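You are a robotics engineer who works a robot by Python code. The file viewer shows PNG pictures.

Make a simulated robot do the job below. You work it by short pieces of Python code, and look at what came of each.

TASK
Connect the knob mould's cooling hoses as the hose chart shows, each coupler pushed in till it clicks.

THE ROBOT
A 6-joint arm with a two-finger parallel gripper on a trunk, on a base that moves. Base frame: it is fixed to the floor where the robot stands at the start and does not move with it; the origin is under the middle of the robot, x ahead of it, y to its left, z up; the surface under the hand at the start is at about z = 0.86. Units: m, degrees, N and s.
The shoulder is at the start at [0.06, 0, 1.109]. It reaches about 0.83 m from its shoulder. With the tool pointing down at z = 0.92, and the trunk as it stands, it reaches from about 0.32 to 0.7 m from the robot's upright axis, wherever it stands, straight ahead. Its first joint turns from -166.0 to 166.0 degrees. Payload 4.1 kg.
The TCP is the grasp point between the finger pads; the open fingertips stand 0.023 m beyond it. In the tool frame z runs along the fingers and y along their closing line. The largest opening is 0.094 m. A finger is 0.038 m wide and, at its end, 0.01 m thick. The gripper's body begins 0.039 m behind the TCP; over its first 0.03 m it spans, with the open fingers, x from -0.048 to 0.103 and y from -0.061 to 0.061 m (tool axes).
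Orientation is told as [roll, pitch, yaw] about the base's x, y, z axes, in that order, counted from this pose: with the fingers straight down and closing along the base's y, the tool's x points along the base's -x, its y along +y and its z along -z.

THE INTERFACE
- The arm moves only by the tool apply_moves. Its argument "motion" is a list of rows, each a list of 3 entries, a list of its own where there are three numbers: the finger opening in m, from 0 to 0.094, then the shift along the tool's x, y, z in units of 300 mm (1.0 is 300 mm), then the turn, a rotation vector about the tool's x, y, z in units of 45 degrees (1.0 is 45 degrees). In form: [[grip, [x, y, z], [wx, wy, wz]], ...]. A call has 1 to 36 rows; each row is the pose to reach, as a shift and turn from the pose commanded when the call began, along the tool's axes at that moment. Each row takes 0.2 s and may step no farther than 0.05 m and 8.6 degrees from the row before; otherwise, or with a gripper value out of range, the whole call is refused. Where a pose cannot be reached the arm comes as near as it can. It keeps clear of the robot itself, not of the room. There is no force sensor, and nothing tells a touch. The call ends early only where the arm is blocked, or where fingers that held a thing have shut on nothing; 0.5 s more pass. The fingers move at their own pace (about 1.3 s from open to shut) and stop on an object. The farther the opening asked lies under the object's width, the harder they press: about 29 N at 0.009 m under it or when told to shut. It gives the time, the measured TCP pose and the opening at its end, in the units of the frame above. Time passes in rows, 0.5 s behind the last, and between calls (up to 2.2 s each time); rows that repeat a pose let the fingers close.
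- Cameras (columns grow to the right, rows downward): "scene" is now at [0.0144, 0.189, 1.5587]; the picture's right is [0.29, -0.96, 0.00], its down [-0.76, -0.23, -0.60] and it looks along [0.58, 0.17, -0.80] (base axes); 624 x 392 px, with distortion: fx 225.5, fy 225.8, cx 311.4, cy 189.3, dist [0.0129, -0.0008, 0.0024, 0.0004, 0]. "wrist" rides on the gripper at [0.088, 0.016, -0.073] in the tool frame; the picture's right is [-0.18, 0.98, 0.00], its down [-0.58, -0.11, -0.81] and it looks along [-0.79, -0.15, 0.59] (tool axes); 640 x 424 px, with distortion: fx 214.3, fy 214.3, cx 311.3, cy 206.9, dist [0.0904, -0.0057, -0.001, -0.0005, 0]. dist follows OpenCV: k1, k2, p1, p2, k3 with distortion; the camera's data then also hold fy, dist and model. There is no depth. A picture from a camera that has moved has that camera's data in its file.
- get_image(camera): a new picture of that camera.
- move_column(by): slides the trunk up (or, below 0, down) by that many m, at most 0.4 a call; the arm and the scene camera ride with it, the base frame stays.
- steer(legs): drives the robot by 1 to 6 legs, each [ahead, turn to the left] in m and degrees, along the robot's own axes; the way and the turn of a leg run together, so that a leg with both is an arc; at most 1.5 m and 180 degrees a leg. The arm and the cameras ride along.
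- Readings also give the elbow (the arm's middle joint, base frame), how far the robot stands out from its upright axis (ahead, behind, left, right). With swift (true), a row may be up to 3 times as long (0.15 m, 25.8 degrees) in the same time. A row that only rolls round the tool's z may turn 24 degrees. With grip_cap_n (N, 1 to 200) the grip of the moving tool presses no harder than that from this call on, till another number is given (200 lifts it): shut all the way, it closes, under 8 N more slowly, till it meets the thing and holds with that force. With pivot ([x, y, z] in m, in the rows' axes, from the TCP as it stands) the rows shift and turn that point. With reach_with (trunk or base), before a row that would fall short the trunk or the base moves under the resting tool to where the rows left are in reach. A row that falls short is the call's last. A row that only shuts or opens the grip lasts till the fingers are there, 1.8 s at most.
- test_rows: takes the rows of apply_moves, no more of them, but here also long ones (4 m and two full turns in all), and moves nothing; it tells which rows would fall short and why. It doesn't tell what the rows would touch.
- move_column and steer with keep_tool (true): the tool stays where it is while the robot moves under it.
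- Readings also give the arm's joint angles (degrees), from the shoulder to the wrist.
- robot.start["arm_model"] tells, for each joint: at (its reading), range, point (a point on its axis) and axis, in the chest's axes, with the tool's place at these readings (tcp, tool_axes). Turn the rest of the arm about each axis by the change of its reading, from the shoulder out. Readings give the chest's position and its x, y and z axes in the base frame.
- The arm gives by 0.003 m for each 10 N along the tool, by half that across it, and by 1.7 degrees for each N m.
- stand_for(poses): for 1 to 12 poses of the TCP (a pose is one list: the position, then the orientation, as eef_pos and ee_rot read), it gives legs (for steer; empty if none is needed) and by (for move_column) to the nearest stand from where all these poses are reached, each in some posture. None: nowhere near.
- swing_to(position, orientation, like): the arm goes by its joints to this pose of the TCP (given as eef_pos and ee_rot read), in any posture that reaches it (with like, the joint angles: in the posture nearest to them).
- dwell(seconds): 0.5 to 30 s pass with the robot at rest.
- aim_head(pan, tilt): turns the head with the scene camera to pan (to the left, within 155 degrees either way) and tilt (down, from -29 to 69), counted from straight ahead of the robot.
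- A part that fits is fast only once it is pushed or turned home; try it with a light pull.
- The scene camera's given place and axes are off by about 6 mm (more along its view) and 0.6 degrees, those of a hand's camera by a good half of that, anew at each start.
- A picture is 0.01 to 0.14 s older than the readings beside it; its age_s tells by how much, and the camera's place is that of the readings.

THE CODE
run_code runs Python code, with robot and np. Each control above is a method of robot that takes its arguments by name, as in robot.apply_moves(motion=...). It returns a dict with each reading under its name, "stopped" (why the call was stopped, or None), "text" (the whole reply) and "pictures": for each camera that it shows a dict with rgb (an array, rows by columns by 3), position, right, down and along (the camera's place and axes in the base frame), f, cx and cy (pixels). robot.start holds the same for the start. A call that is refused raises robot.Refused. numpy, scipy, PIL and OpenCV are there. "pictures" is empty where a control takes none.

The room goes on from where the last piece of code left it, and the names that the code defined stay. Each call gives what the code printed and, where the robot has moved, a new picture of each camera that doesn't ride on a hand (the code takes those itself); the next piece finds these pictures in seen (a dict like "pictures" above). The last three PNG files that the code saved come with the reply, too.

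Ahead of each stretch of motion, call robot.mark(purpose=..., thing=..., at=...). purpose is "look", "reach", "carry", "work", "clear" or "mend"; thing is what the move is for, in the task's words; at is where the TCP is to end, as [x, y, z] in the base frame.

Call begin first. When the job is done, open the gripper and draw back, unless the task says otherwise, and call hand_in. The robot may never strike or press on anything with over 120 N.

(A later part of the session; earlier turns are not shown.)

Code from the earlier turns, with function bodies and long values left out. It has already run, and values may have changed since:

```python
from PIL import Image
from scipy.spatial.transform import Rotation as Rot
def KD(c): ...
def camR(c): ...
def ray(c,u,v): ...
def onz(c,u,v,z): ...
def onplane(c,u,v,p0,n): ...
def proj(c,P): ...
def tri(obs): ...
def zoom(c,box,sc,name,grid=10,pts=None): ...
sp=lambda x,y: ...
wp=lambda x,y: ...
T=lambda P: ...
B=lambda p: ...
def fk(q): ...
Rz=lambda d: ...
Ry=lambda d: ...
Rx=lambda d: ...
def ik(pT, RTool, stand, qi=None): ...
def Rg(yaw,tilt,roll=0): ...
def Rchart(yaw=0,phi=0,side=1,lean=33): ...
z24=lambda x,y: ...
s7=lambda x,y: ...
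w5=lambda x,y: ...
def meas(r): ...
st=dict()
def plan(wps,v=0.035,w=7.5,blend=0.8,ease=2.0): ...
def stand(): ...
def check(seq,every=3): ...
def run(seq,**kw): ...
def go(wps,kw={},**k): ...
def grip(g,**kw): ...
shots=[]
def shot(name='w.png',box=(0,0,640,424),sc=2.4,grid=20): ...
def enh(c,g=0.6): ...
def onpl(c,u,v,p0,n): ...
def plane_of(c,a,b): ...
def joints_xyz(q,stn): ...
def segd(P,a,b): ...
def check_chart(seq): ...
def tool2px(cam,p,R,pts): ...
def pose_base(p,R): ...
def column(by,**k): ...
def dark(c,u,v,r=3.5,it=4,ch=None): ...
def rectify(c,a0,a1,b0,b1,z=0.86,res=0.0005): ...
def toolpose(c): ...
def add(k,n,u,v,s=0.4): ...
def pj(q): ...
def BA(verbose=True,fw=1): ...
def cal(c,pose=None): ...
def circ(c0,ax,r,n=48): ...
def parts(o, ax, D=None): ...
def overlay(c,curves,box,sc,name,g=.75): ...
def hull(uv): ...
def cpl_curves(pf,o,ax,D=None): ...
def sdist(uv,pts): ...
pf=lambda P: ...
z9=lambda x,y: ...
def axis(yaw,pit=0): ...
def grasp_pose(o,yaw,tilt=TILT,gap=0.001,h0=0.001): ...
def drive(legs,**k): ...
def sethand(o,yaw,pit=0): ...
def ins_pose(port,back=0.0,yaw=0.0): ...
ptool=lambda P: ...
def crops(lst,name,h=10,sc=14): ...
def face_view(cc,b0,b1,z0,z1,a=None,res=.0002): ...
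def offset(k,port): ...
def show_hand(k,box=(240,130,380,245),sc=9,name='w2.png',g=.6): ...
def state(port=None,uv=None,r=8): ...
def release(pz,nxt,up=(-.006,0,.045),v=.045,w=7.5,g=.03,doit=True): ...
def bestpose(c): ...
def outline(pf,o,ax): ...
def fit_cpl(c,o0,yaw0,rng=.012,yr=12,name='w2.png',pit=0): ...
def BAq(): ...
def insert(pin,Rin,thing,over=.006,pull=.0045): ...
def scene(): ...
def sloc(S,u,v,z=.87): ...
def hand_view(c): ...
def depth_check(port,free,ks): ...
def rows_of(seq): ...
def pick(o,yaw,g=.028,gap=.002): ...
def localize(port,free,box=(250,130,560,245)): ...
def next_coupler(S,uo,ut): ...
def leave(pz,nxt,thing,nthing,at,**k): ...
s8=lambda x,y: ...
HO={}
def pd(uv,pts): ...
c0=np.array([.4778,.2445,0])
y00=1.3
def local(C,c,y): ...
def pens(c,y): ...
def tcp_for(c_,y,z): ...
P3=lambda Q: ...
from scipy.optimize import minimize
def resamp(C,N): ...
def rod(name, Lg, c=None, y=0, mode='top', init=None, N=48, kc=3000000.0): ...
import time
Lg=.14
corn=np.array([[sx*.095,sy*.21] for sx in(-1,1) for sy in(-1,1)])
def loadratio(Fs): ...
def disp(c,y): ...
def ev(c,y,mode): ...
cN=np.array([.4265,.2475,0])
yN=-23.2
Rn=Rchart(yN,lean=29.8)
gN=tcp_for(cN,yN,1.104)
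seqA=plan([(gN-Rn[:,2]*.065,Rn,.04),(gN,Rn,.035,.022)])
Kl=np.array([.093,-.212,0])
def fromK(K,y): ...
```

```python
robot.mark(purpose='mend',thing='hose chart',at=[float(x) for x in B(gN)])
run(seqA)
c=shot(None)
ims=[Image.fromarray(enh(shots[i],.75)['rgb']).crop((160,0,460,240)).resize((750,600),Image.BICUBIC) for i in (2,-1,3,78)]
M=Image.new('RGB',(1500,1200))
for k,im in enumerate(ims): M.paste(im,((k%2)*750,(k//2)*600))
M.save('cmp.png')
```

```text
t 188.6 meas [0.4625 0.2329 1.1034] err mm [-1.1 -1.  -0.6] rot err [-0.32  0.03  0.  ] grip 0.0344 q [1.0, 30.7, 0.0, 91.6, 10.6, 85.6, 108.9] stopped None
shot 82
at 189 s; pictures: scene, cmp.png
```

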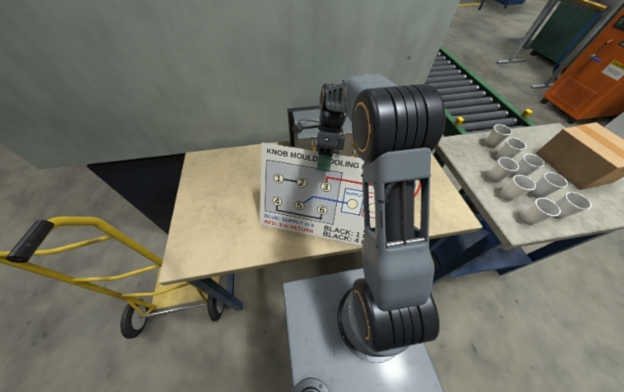

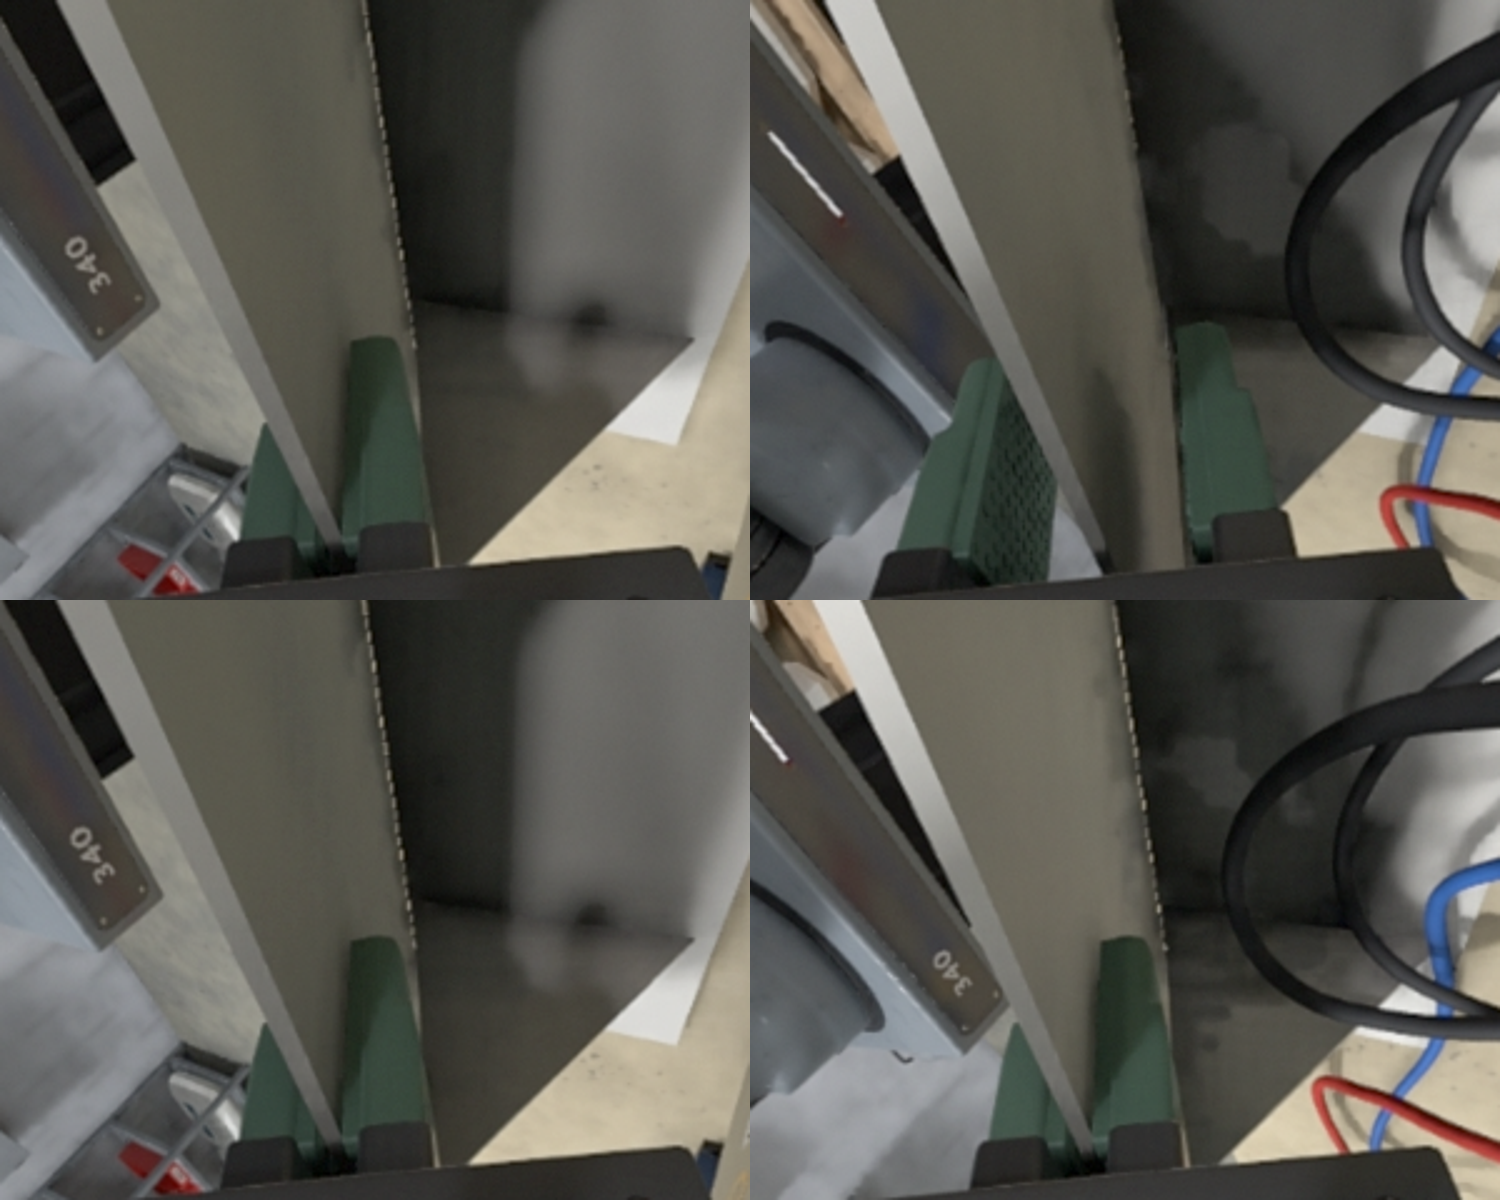

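```python
def wK(K,y,z=1.105,v=.025): return (tcp_for(fromK(K,y),y,z),Rchart(y,lean=29.8),0,v)
W=[wK((.408,.05),-19,1.1055),wK((.41,.11),-11,1.1055),wK((.435,.142),-6,1.105),wK((.462,.14),-4,1.1045)]
robot.mark(purpose='mend',thing='hose chart',at=[float(x) for x in B(W[-1][0])])
g_=st['g']; st['g']=0; seqB=plan(W); st['g']=g_
t_=robot.test_rows(motion=rows_of(seqB))['text'][:200]; print(t_); check_chart(seqB)
if 'every row' in t_:
    grip(0); run(seqB); c=shot(None); zoom(enh(c,.75),(260,0,600,240),4.2,'w83.png')
```

```text
every row is in reach
0 [0.4593 0.2381 1.1042] [  0.6  30.1  92.6  10.9  85.3 108.6] 0.0 amax 0.589 amin 0.247 zmin 0.859 mould 0.074 upper 0.330 fore 0.150
1 [0.4467 0.251  1.1047] [ -1.2  28.2  95.6  11.   84.2 108.6] 0.0 amax 0.572 amin 0.238 zmin 0.859 mould 0.092 upper 0.326 fore 0.150
2 [0.4311 0.269  1.1052] [ -3.9  25.9  99.   11.3  83.  108.8] 0.0 amax 0.549 amin 0.228 zmin 0.860 mould 0.117 upper 0.320 fore 0.150
3 [0.4185 0.2891 1.1055] [ -7.   24.5 101.3  11.5  82.1 109. ] 0.0 amax 0.528 amin 0.222 zmin 0.860 mould 0.139 upper 0.313 fore 0.150
4 [0.4086 0.3107 1.1055] [-10.3  23.7 102.4  11.8  81.6 109.4] 0.0 amax 0.509 amin 0.221 zmin 0.860 mould 0.157 upper 0.308 fore 0.150
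5 [0.4036 0.3323 1.1053] [-13.7  24.  102.1  11.9  81.7 109.5] 0.0 amax 0.493 amin 0.226 zmin 0.860 mould 0.168 upper 0.309 fore 0.150
6 [0.4085 0.3495 1.105 ] [-16.2  25.8  99.3  11.4  82.8 109.1] 0.0 amax 0.486 amin 0.242 zmin 0.859 mould 0.166 upper 0.319 fore 0.150
7 [0.4192 0.356  1.1046] [-17.   28.   95.9  10.7  84.2 108.1] 0.0 amax 0.489 amin 0.260 zmin 0.859 mould 0.154 upper 0.327 fore 0.150
8 [0.4235 0.3573 1.1045] [-17.1  28.8  94.6  10.4  84.8 107.6] 0.0 amax 0.490 amin 0.267 zmin 0.859 mould 0.150 upper 0.330 fore 0.150
t 189.5 meas [0.4623 0.233  1.1034] err mm [-1.3 -0.9 -0.6] rot err [-0.24  0.21  0.1 ] grip 0.0029 q [1.0, 30.8, 0.0, 91.5, 10.7, 85.8, 108.8] stopped None
t 191.7 meas [0.4224 0.3577 1.1044] err mm [-1.2  0.4 -0.1] rot err [-0.19  0.11 -0.1 ] grip 0.0029 q [-17.1, 28.8, 0.0, 94.5, 10.3, 85.0, 107.8] stopped None
shot 83
at 192 s; pictures: scene, w83.png
```

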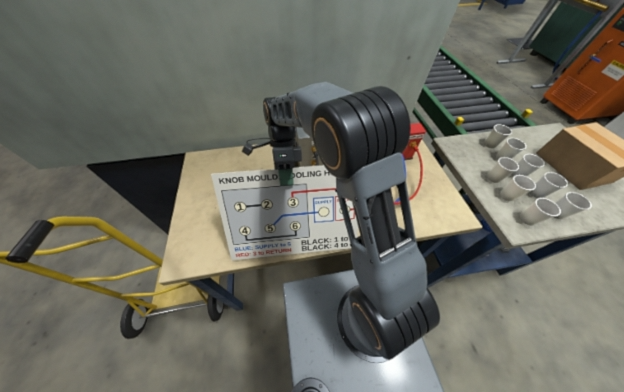

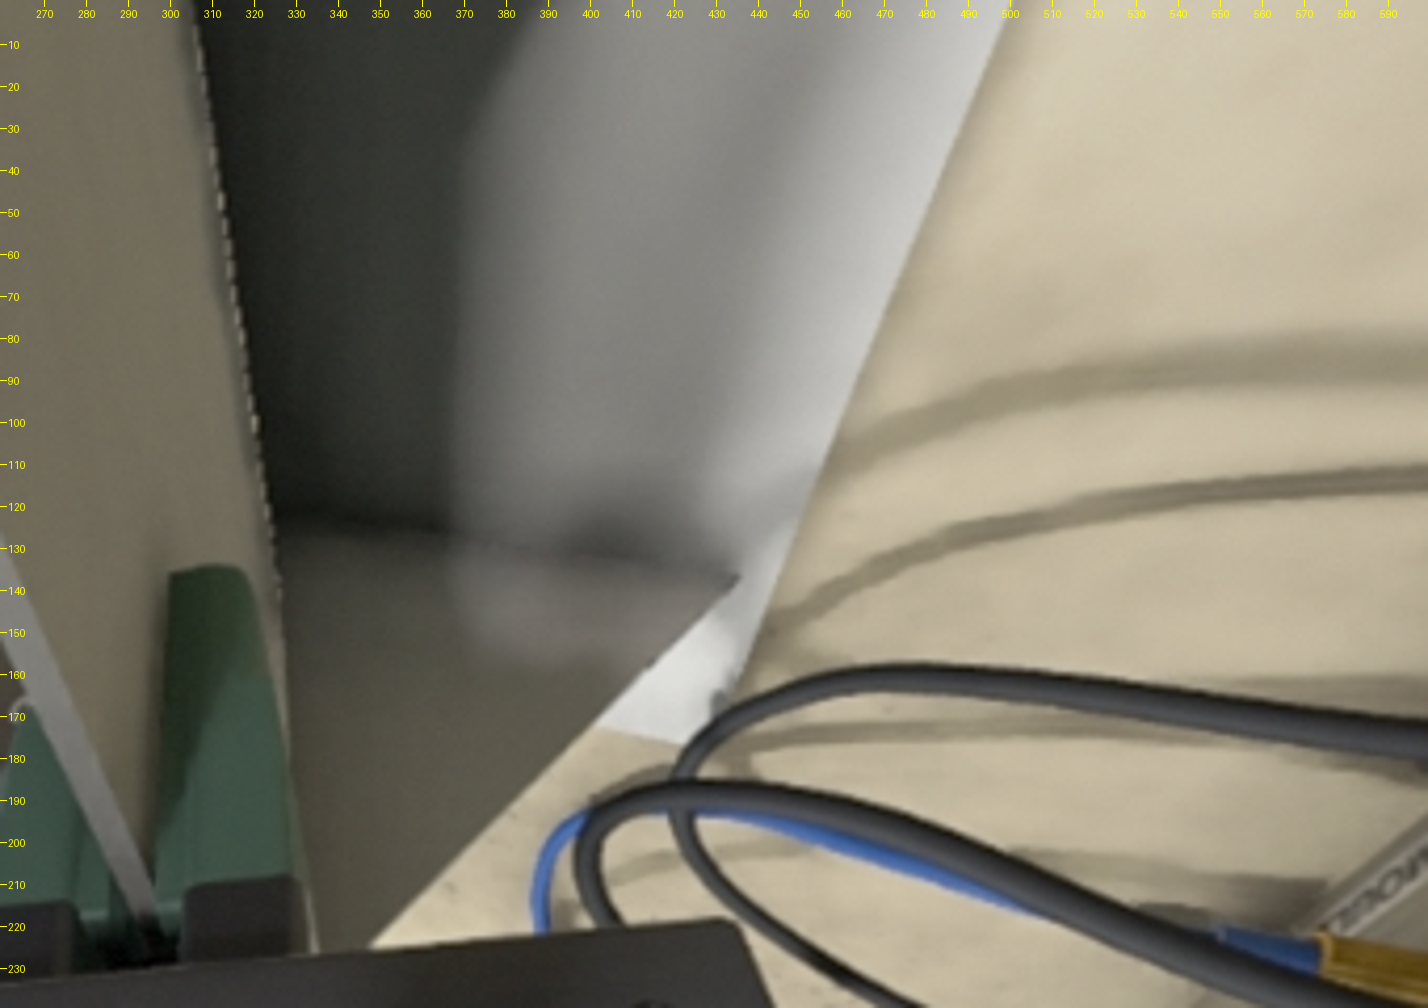

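```python
W=[wK((.463,.115),-3,1.1042,.015),wK((.457,.07),-4,1.1042,.018),wK((.455,.04),-9,1.1042,.018),wK((.464,.01),-17,1.1037,.014)]
robot.mark(purpose='mend',thing='hose chart',at=[float(x) for x in B(W[-1][0])])
go(W); c=shot(None); zoom(enh(c,.75),(260,0,600,240),4.2,'w84.png'); print(disp(fromK((.464,.01),-17),-17))
```

```text
t 194.6 meas [0.4735 0.2293 1.1063] err mm [-1.9 -1.1  2.6] rot err [-0.35  0.21  0.1 ] grip 0.0029 q [0.4, 33.2, 0.0, 87.4, 7.8, 88.4, 104.5] stopped None
shot 84
[0.045 0.04  0.041 0.048]
at 195 s; pictures: scene, w84.png
```

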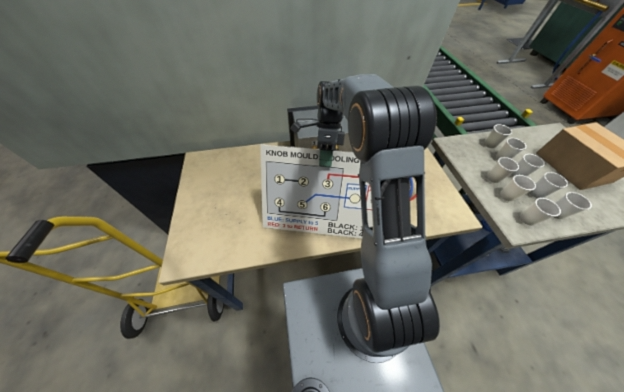

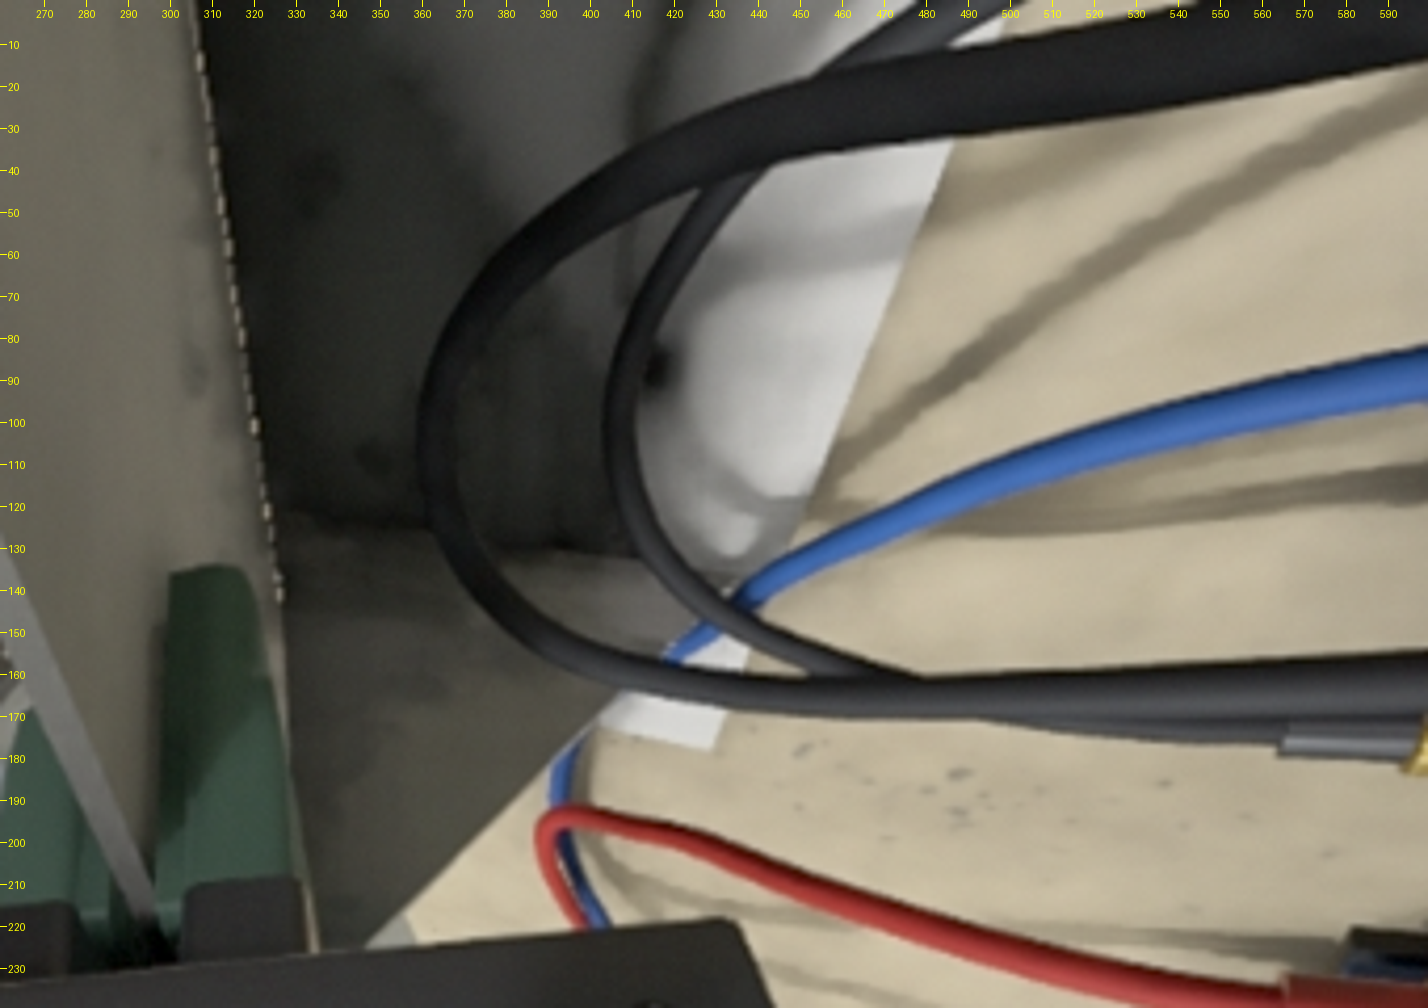

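```python
print(st['r']['text'])
ims=[]
for i in (2,84):
    zoom(enh(shots[i],.9),(390,110,510,230),6.2,'t.png'); ims.append(Image.open('t.png').copy())
M=Image.new('RGB',(1488,744))
for k,im in enumerate(ims): M.paste(im,(k*744,0))
M.save('cmp.png')
def chartpose(s):
    p,R=s['tcp'],s['R']; p0,R0=shots[2]['tcp'],shots[2]['R']; D=R@R0.T
    return [(p+D@(c0+Rz(y00)@[x,0,0]+[0,0,z]-p0)-(c0+Rz(y00)@[x,0,0]+[0,0,z])) for x,z in[(-.097,.86),(0,.86),(-.02,1.0)]],Rot.from_matrix(D).as_rotvec(degrees=True)
print(chartpose(shots[84]))
```

```text
time: 194.6
eef_pos: [0.3858, 0.3577, 1.1063]
ee_rot: [-29.9, -0.4, -89.9]
grip_width: 0.0029
joint angles: [0.4, 33.2, 0.0, 87.4, 7.8, 88.4, 104.5]
elbow: [0.1783, 0.2684, 1.3982]
joints allow a turn about the tool's z of: [60.0, -270.0]
trunk travel left (down, up): [-0.587, 0.003]
robot x, y, heading: [-0.0697, 0.1965, 17.2]
stands out: [0.623, 0.26, 0.276, 0.268]
chest position: [-0.0709, 0.1962, 1.1573]
chest axes: [[0.956, 0.2935, -0.0002], [-0.2935, 0.956, -0.0001], [0.0001, 0.0001, 1.0]]
head pan, tilt: [-10.1, 54.0]
([array([-0.0413,  0.0237,  0.003 ]), array([-0.0455, -0.0066,  0.0025]), array([-0.0437,  0.0002,  0.0026])], array([ -0.2573,   0.3396, -18.1012]))
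at 195 s; pictures: t.png, cmp.png
```

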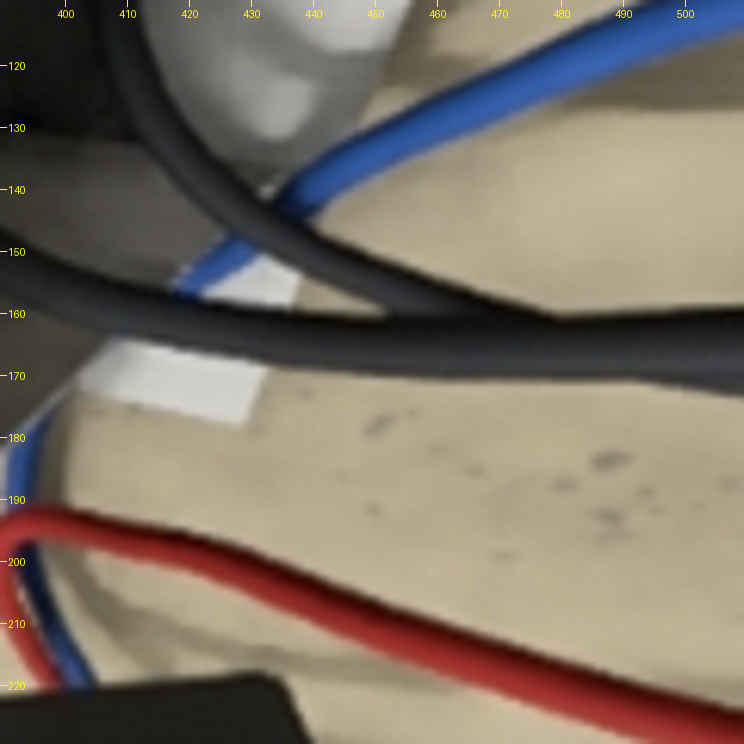

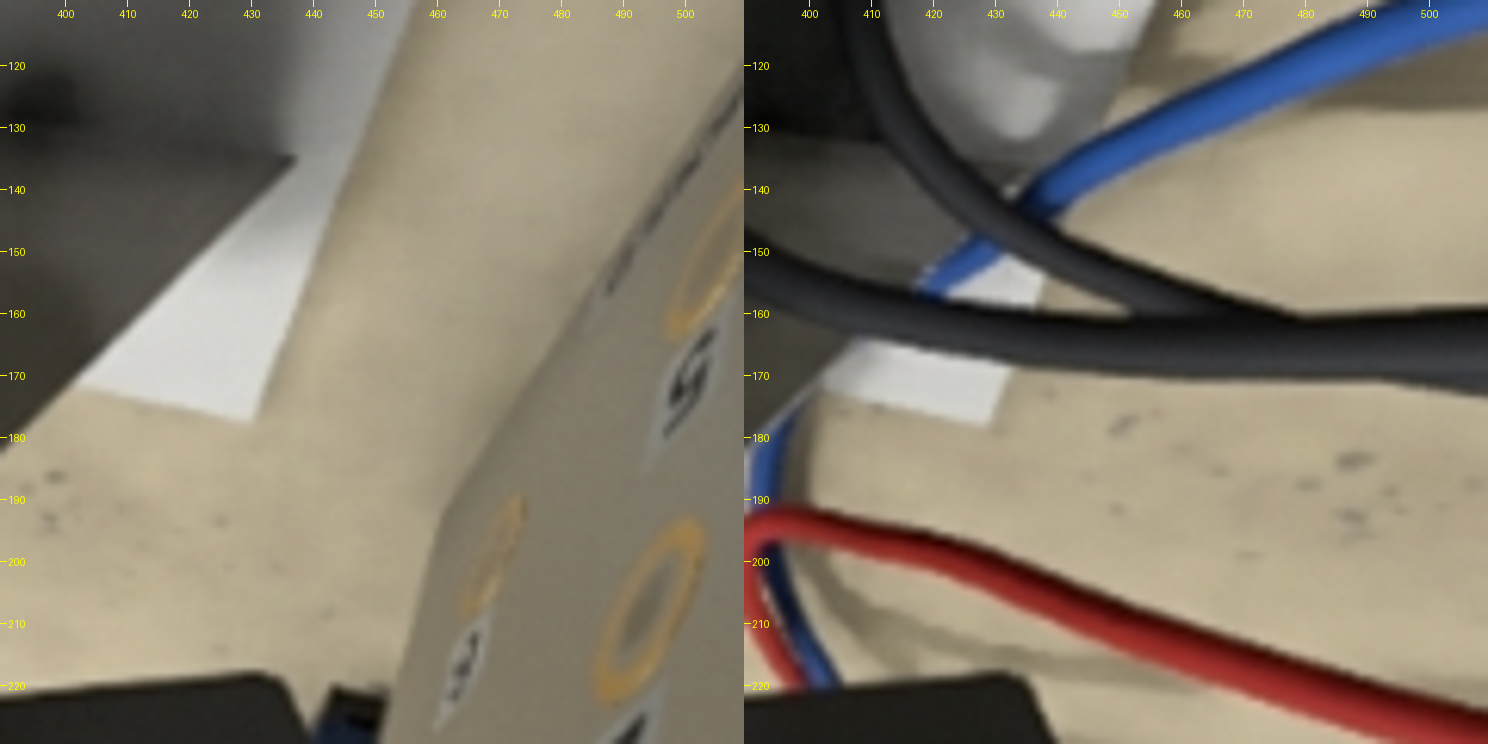

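```python
for i,pts in [(2,[(398.5,186.3),(430.5,177.8)]),(84,[(487.6,183.7),(429,178.2)])]:
    cc=cal(shots[i],bestpose(shots[i])); print(i,T(onz(cc,*pts[0],.8605)),T(onz(cc,*pts[1],.863 if i==2 else .865)),toolpose(shots[i])[0])
pF=st['p']+[.009,.002,-.001]
robot.mark(purpose='mend',thing='hose chart',at=[float(x) for x in B(pF)])
go([(pF,st['R'],0,.01)]); c=shot(None); print(chartpose(c))
grip(.03); c=shot(None)
ims=[]
for i in (-2,-1):
    zoom(enh(shots[i],.8),(180,0,520,230),3.2,'t.png'); ims.append(Image.open('t.png').copy())
M=Image.new('RGB',(1088,1472))
for k,im in enumerate(ims): M.paste(im,(0,k*736))
import os; os.remove('t.png'); M.save('cmp.png')
```

```text
2 [ 0.5334 -0.0092  0.8605] [0.5785 0.0337 0.863 ] [0.5159 0.2475 1.1048]
84 [ 0.534  -0.0092  0.8605] [0.4611 0.0042 0.865 ] [0.473  0.2282 1.1038]
t 195.5 meas [0.4832 0.2311 1.1042] err mm [-1.2 -1.3  1.5] rot err [-0.35  0.21 -0.1 ] grip 0.0029 q [0.3, 34.9, 0.0, 84.8, 8.0, 89.2, 104.7] stopped None
shot 85
([array([-0.0316,  0.026 ,  0.0009]), array([-0.0358, -0.0046,  0.0004]), array([-0.034 ,  0.0022,  0.0005])], array([ -0.2567,   0.3401, -18.3012]))
t 196.5 meas [0.4833 0.2312 1.1041] err mm [-1.1 -1.2  1.4] rot err [-0.35  0.21 -0.1 ] grip 0.03 q [0.3, 34.9, 0.0, 84.7, 8.0, 89.2, 104.7] stopped None
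shot 86
at 197 s; pictures: scene, cmp.png
```

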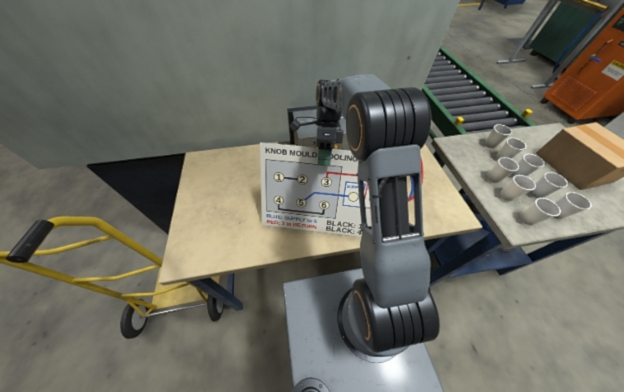

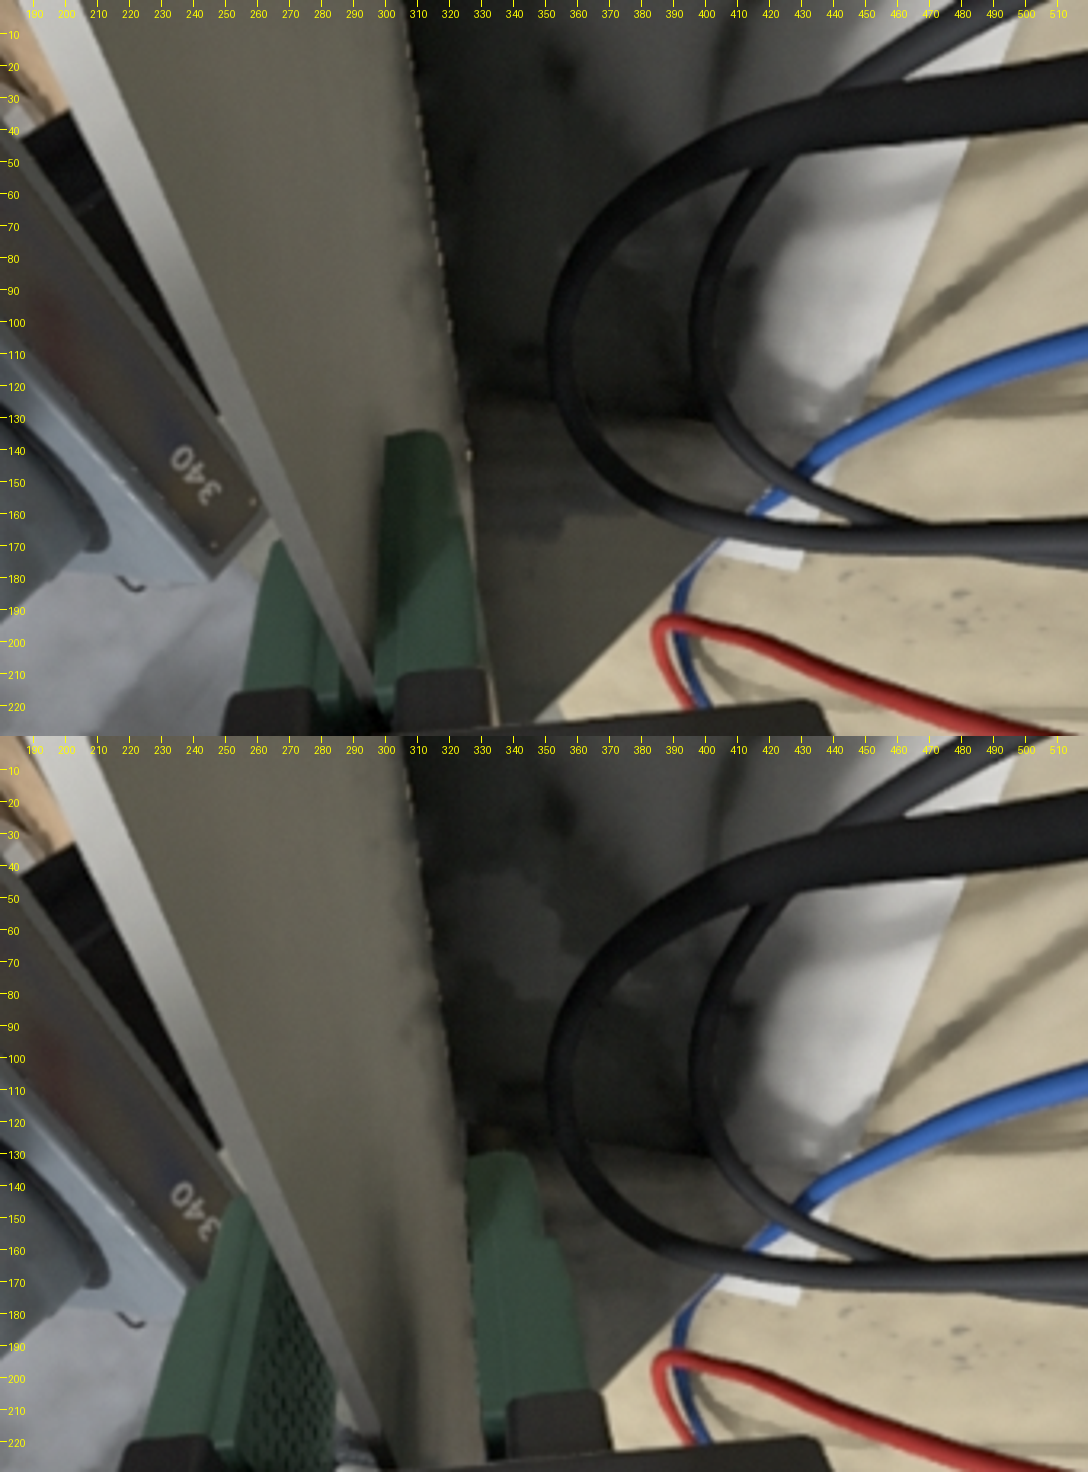

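```python
pe=np.array([.53,.235,1.25])
robot.mark(purpose='clear',thing='hose chart',at=[float(x) for x in B(pe)])
seq=plan([(st['p']-st['R'][:,2]*.075,st['R'],.094,.03),(pe,Rchart(-10,lean=12),.094)])
t_=robot.test_rows(motion=rows_of(seq))['text'][:200]; print(t_)
if 'every row' in t_:
    run(seq); c1=shot(None); S17=scene()
    st['r']=robot.dwell(seconds=5); c2=shot('w88.png'); S18=scene()
    ims=[Image.fromarray(enh(c_,.8)['rgb']).crop((220,0,400,240)).resize((720,960),Image.BICUBIC) for c_ in (c1,c2)]
    M=Image.new('RGB',(1440,960))
    for k,im in enumerate(ims): M.paste(im,(k*720,0))
    M.save('cmp.png')
```

```text
every row is in reach
t 198.4 meas [0.5294 0.2345 1.25  ] err mm [-0.6 -0.5  0. ] rot err [-0.28  0.15 -0.1 ] grip 0.0937 q [-2.3, 28.1, 0.0, 66.7, 2.3, 97.0, 102.5] stopped None
shot 87
shot 88
at 203 s; pictures: scene, w88.png, cmp.png
```

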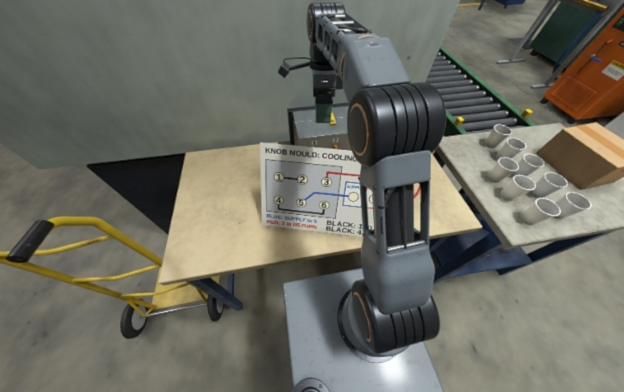

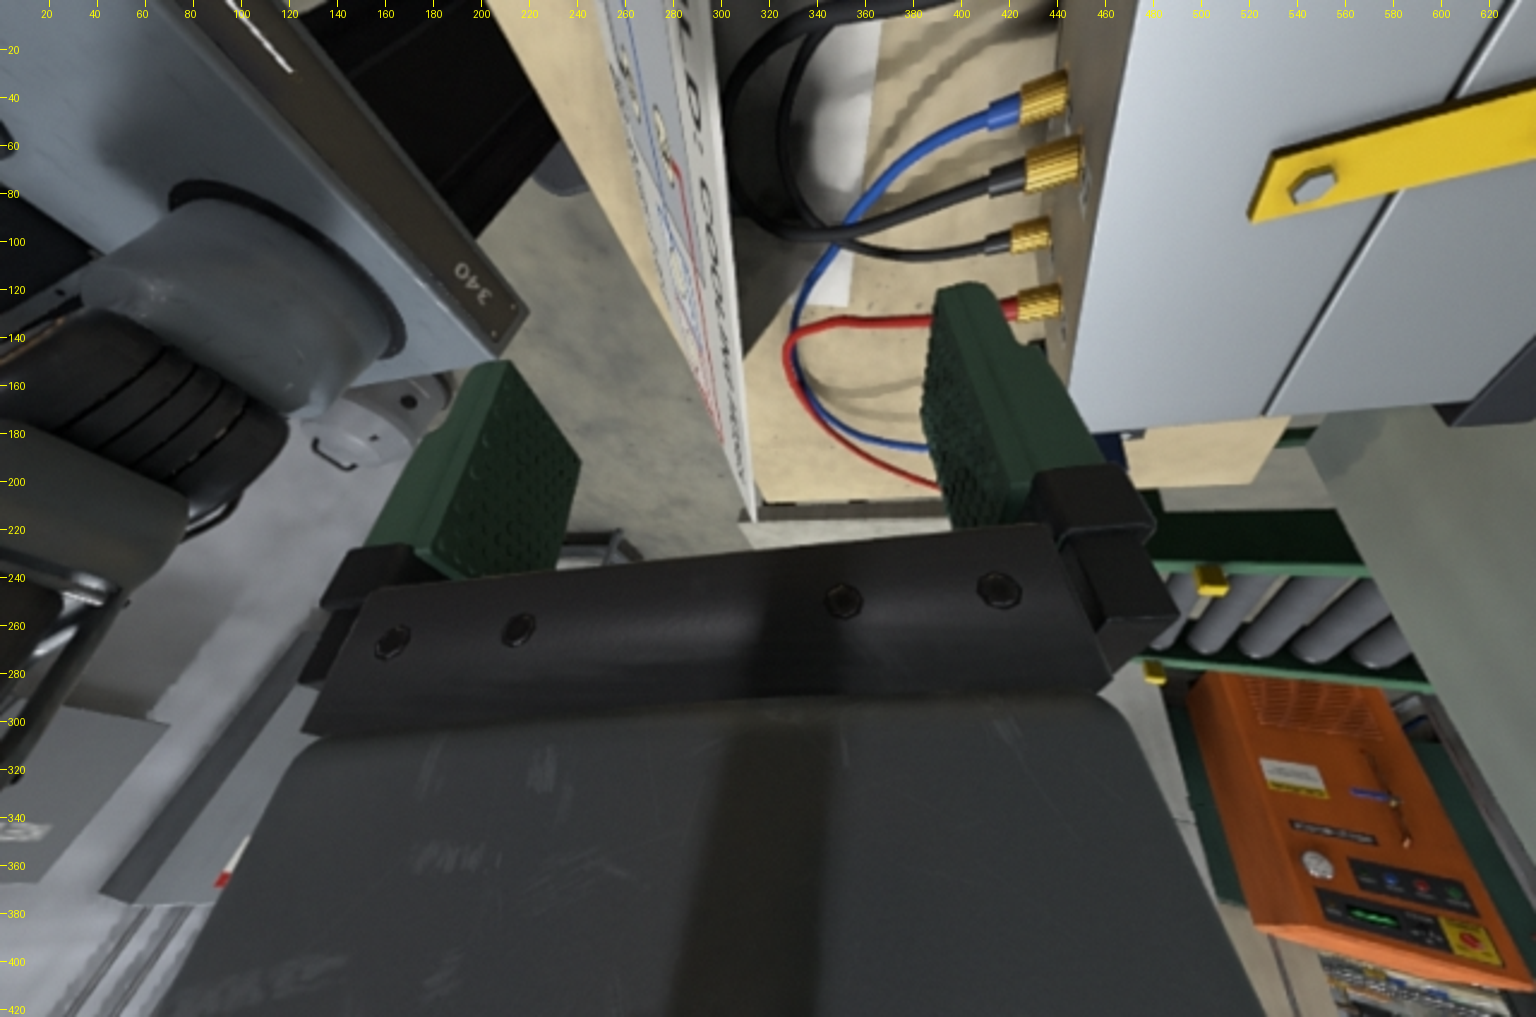

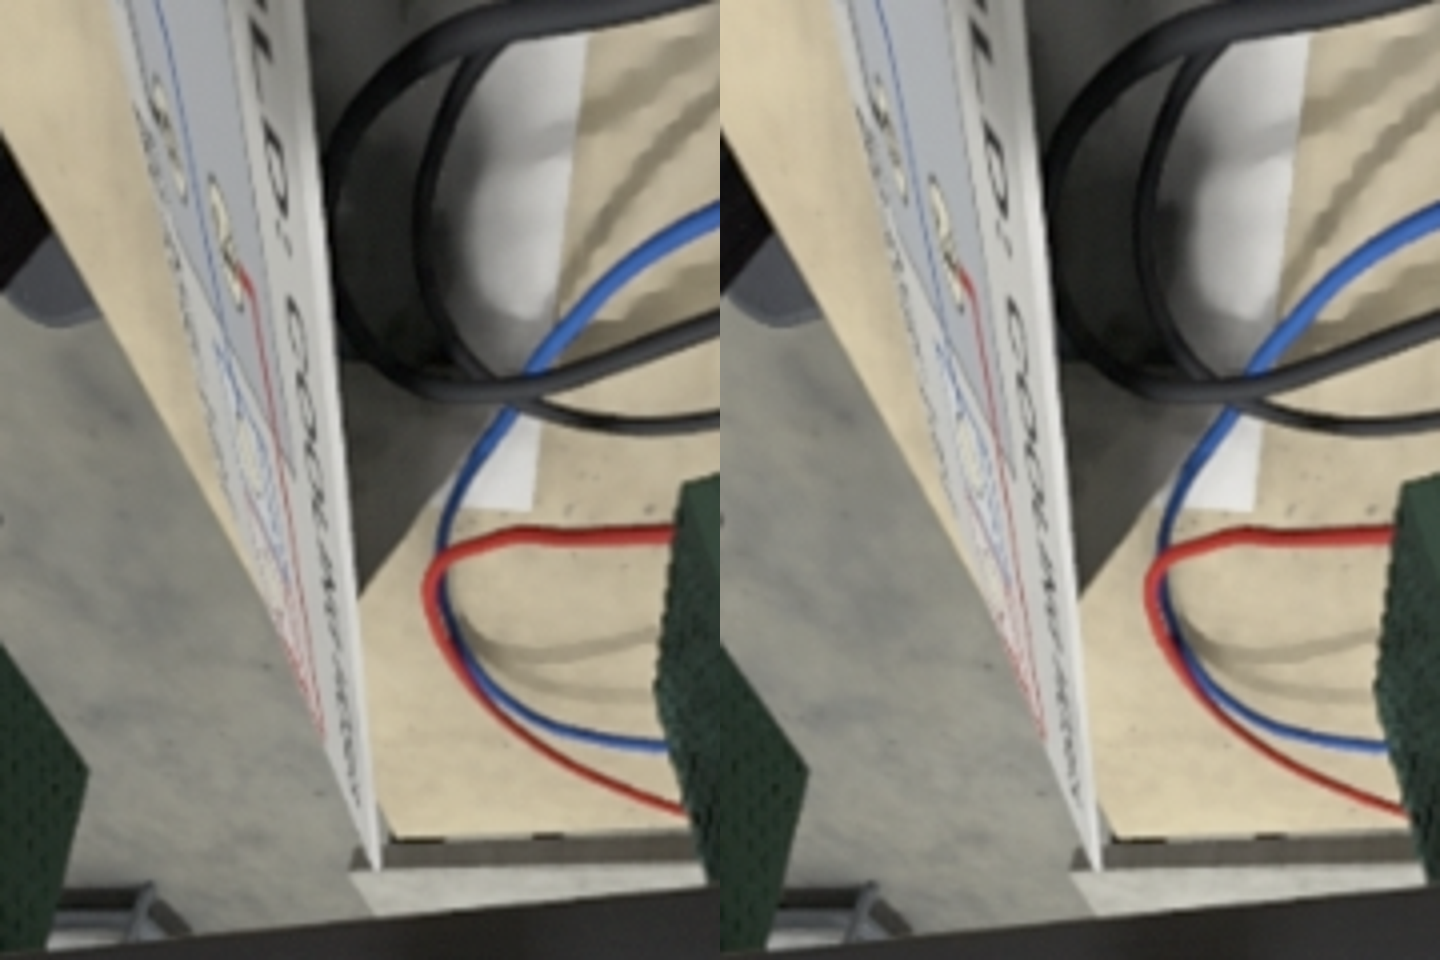

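```python
cc=cal(c2,bestpose(c2))
K=T(onz(cc,352.8,127.3,.863)); E=T(onz(cc,365.7,10,.863)); TRc=T(onz(cc,314.2,217,1.127)); Te=T(onz(cc,295.5,1,1.127))
yy=-np.degrees(np.arctan2((Te-TRc)[0],(Te-TRc)[1])); print(K,E,TRc,Te,yy,-np.degrees(np.arctan2((E-K)[0],(E-K)[1])))
cen=K-Rz(yy-y00)@(np.array([.5785,.0337,.863])-c0); print(cen,disp(np.r_[cen[:2],0],yy))
zoom(enh(S18,.8),(270,90,450,220),7,'s18.png')
zoom(enh(shots[83],.8),(0,0,640,424),2,'w83.png',grid=20)
overlay(c2,[(proj(cc,np.array([B(p) for p in C])),'lime') for C in HO.values()],(280,0,480,230),4.5,'ov.png')
```

```text
[0.4701 0.0095 0.863 ] [0.528  0.2012 0.863 ] [0.4326 0.0264 1.127 ] [0.5157 0.2852 1.127 ] -17.801275814617316 -16.82126501566849
[0.4439 0.2416 0.    ] [0.041 0.033 0.034 0.042]
at 203 s; pictures: s18.png, w83.png, ov.png
```

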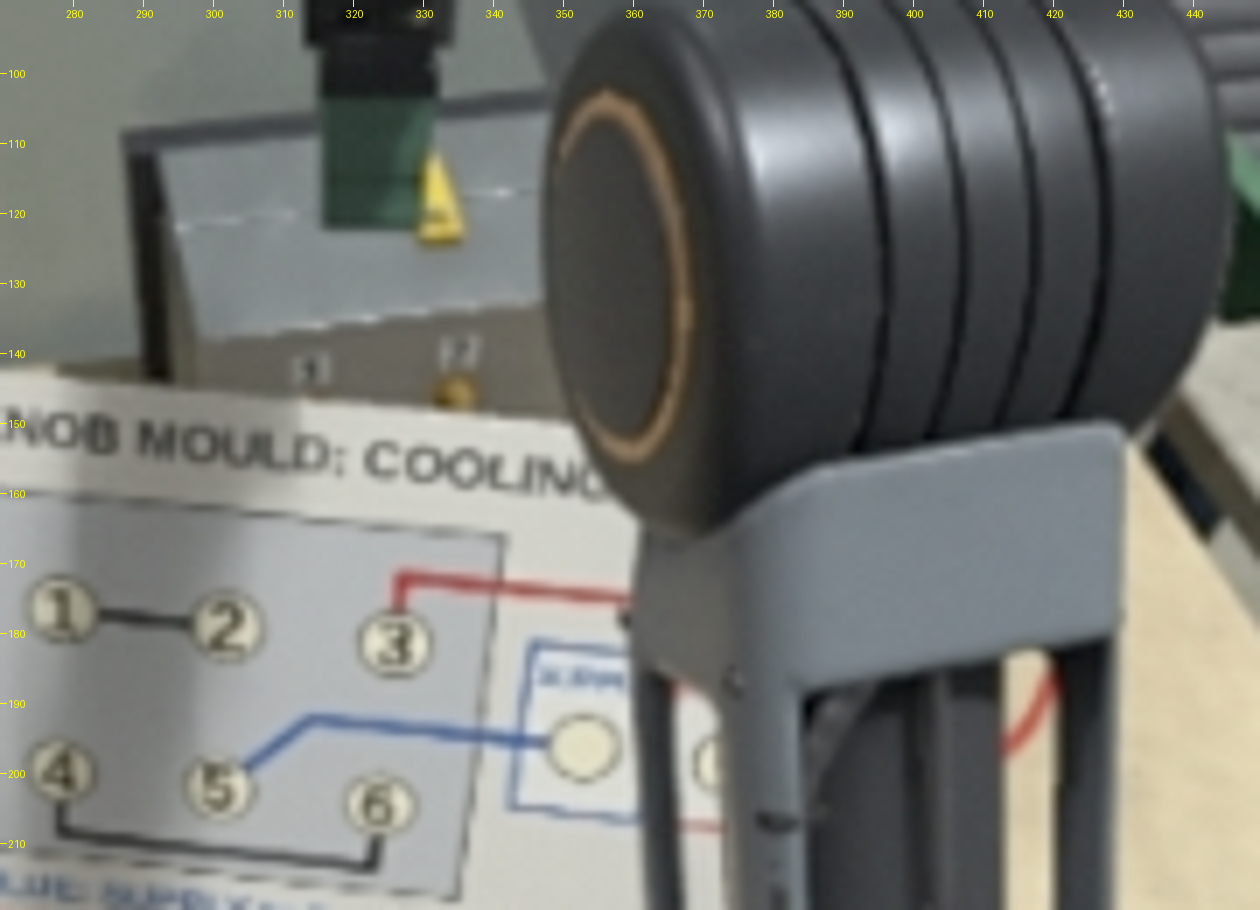

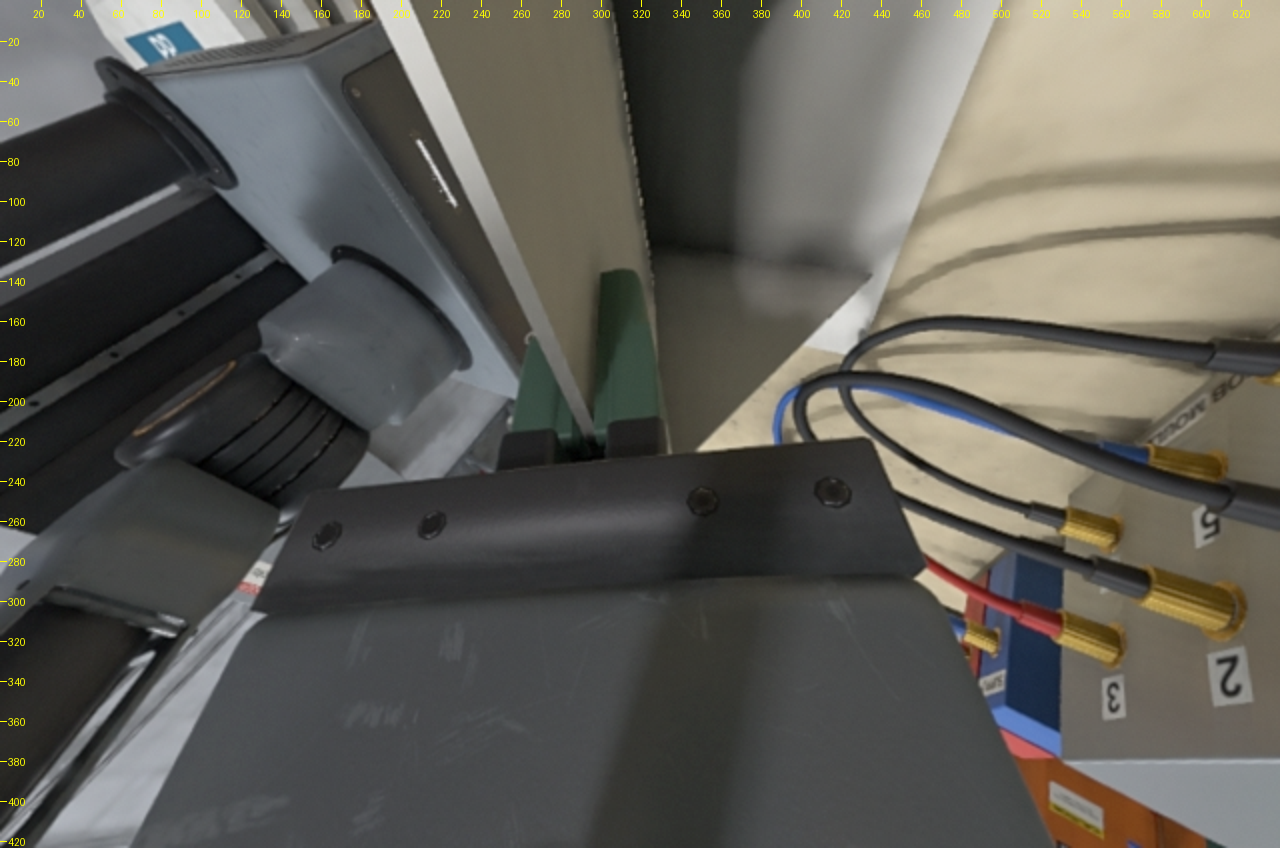

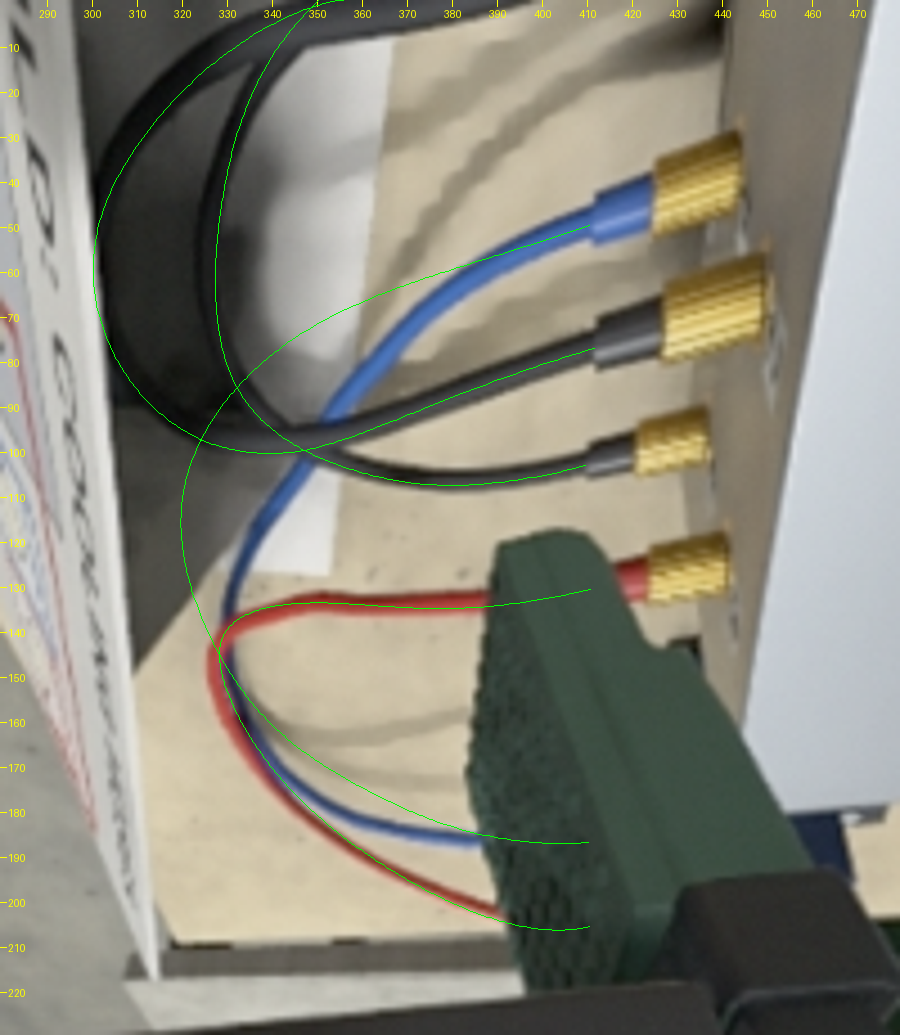

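Request:
hand_in()

```text
Handed in.
```

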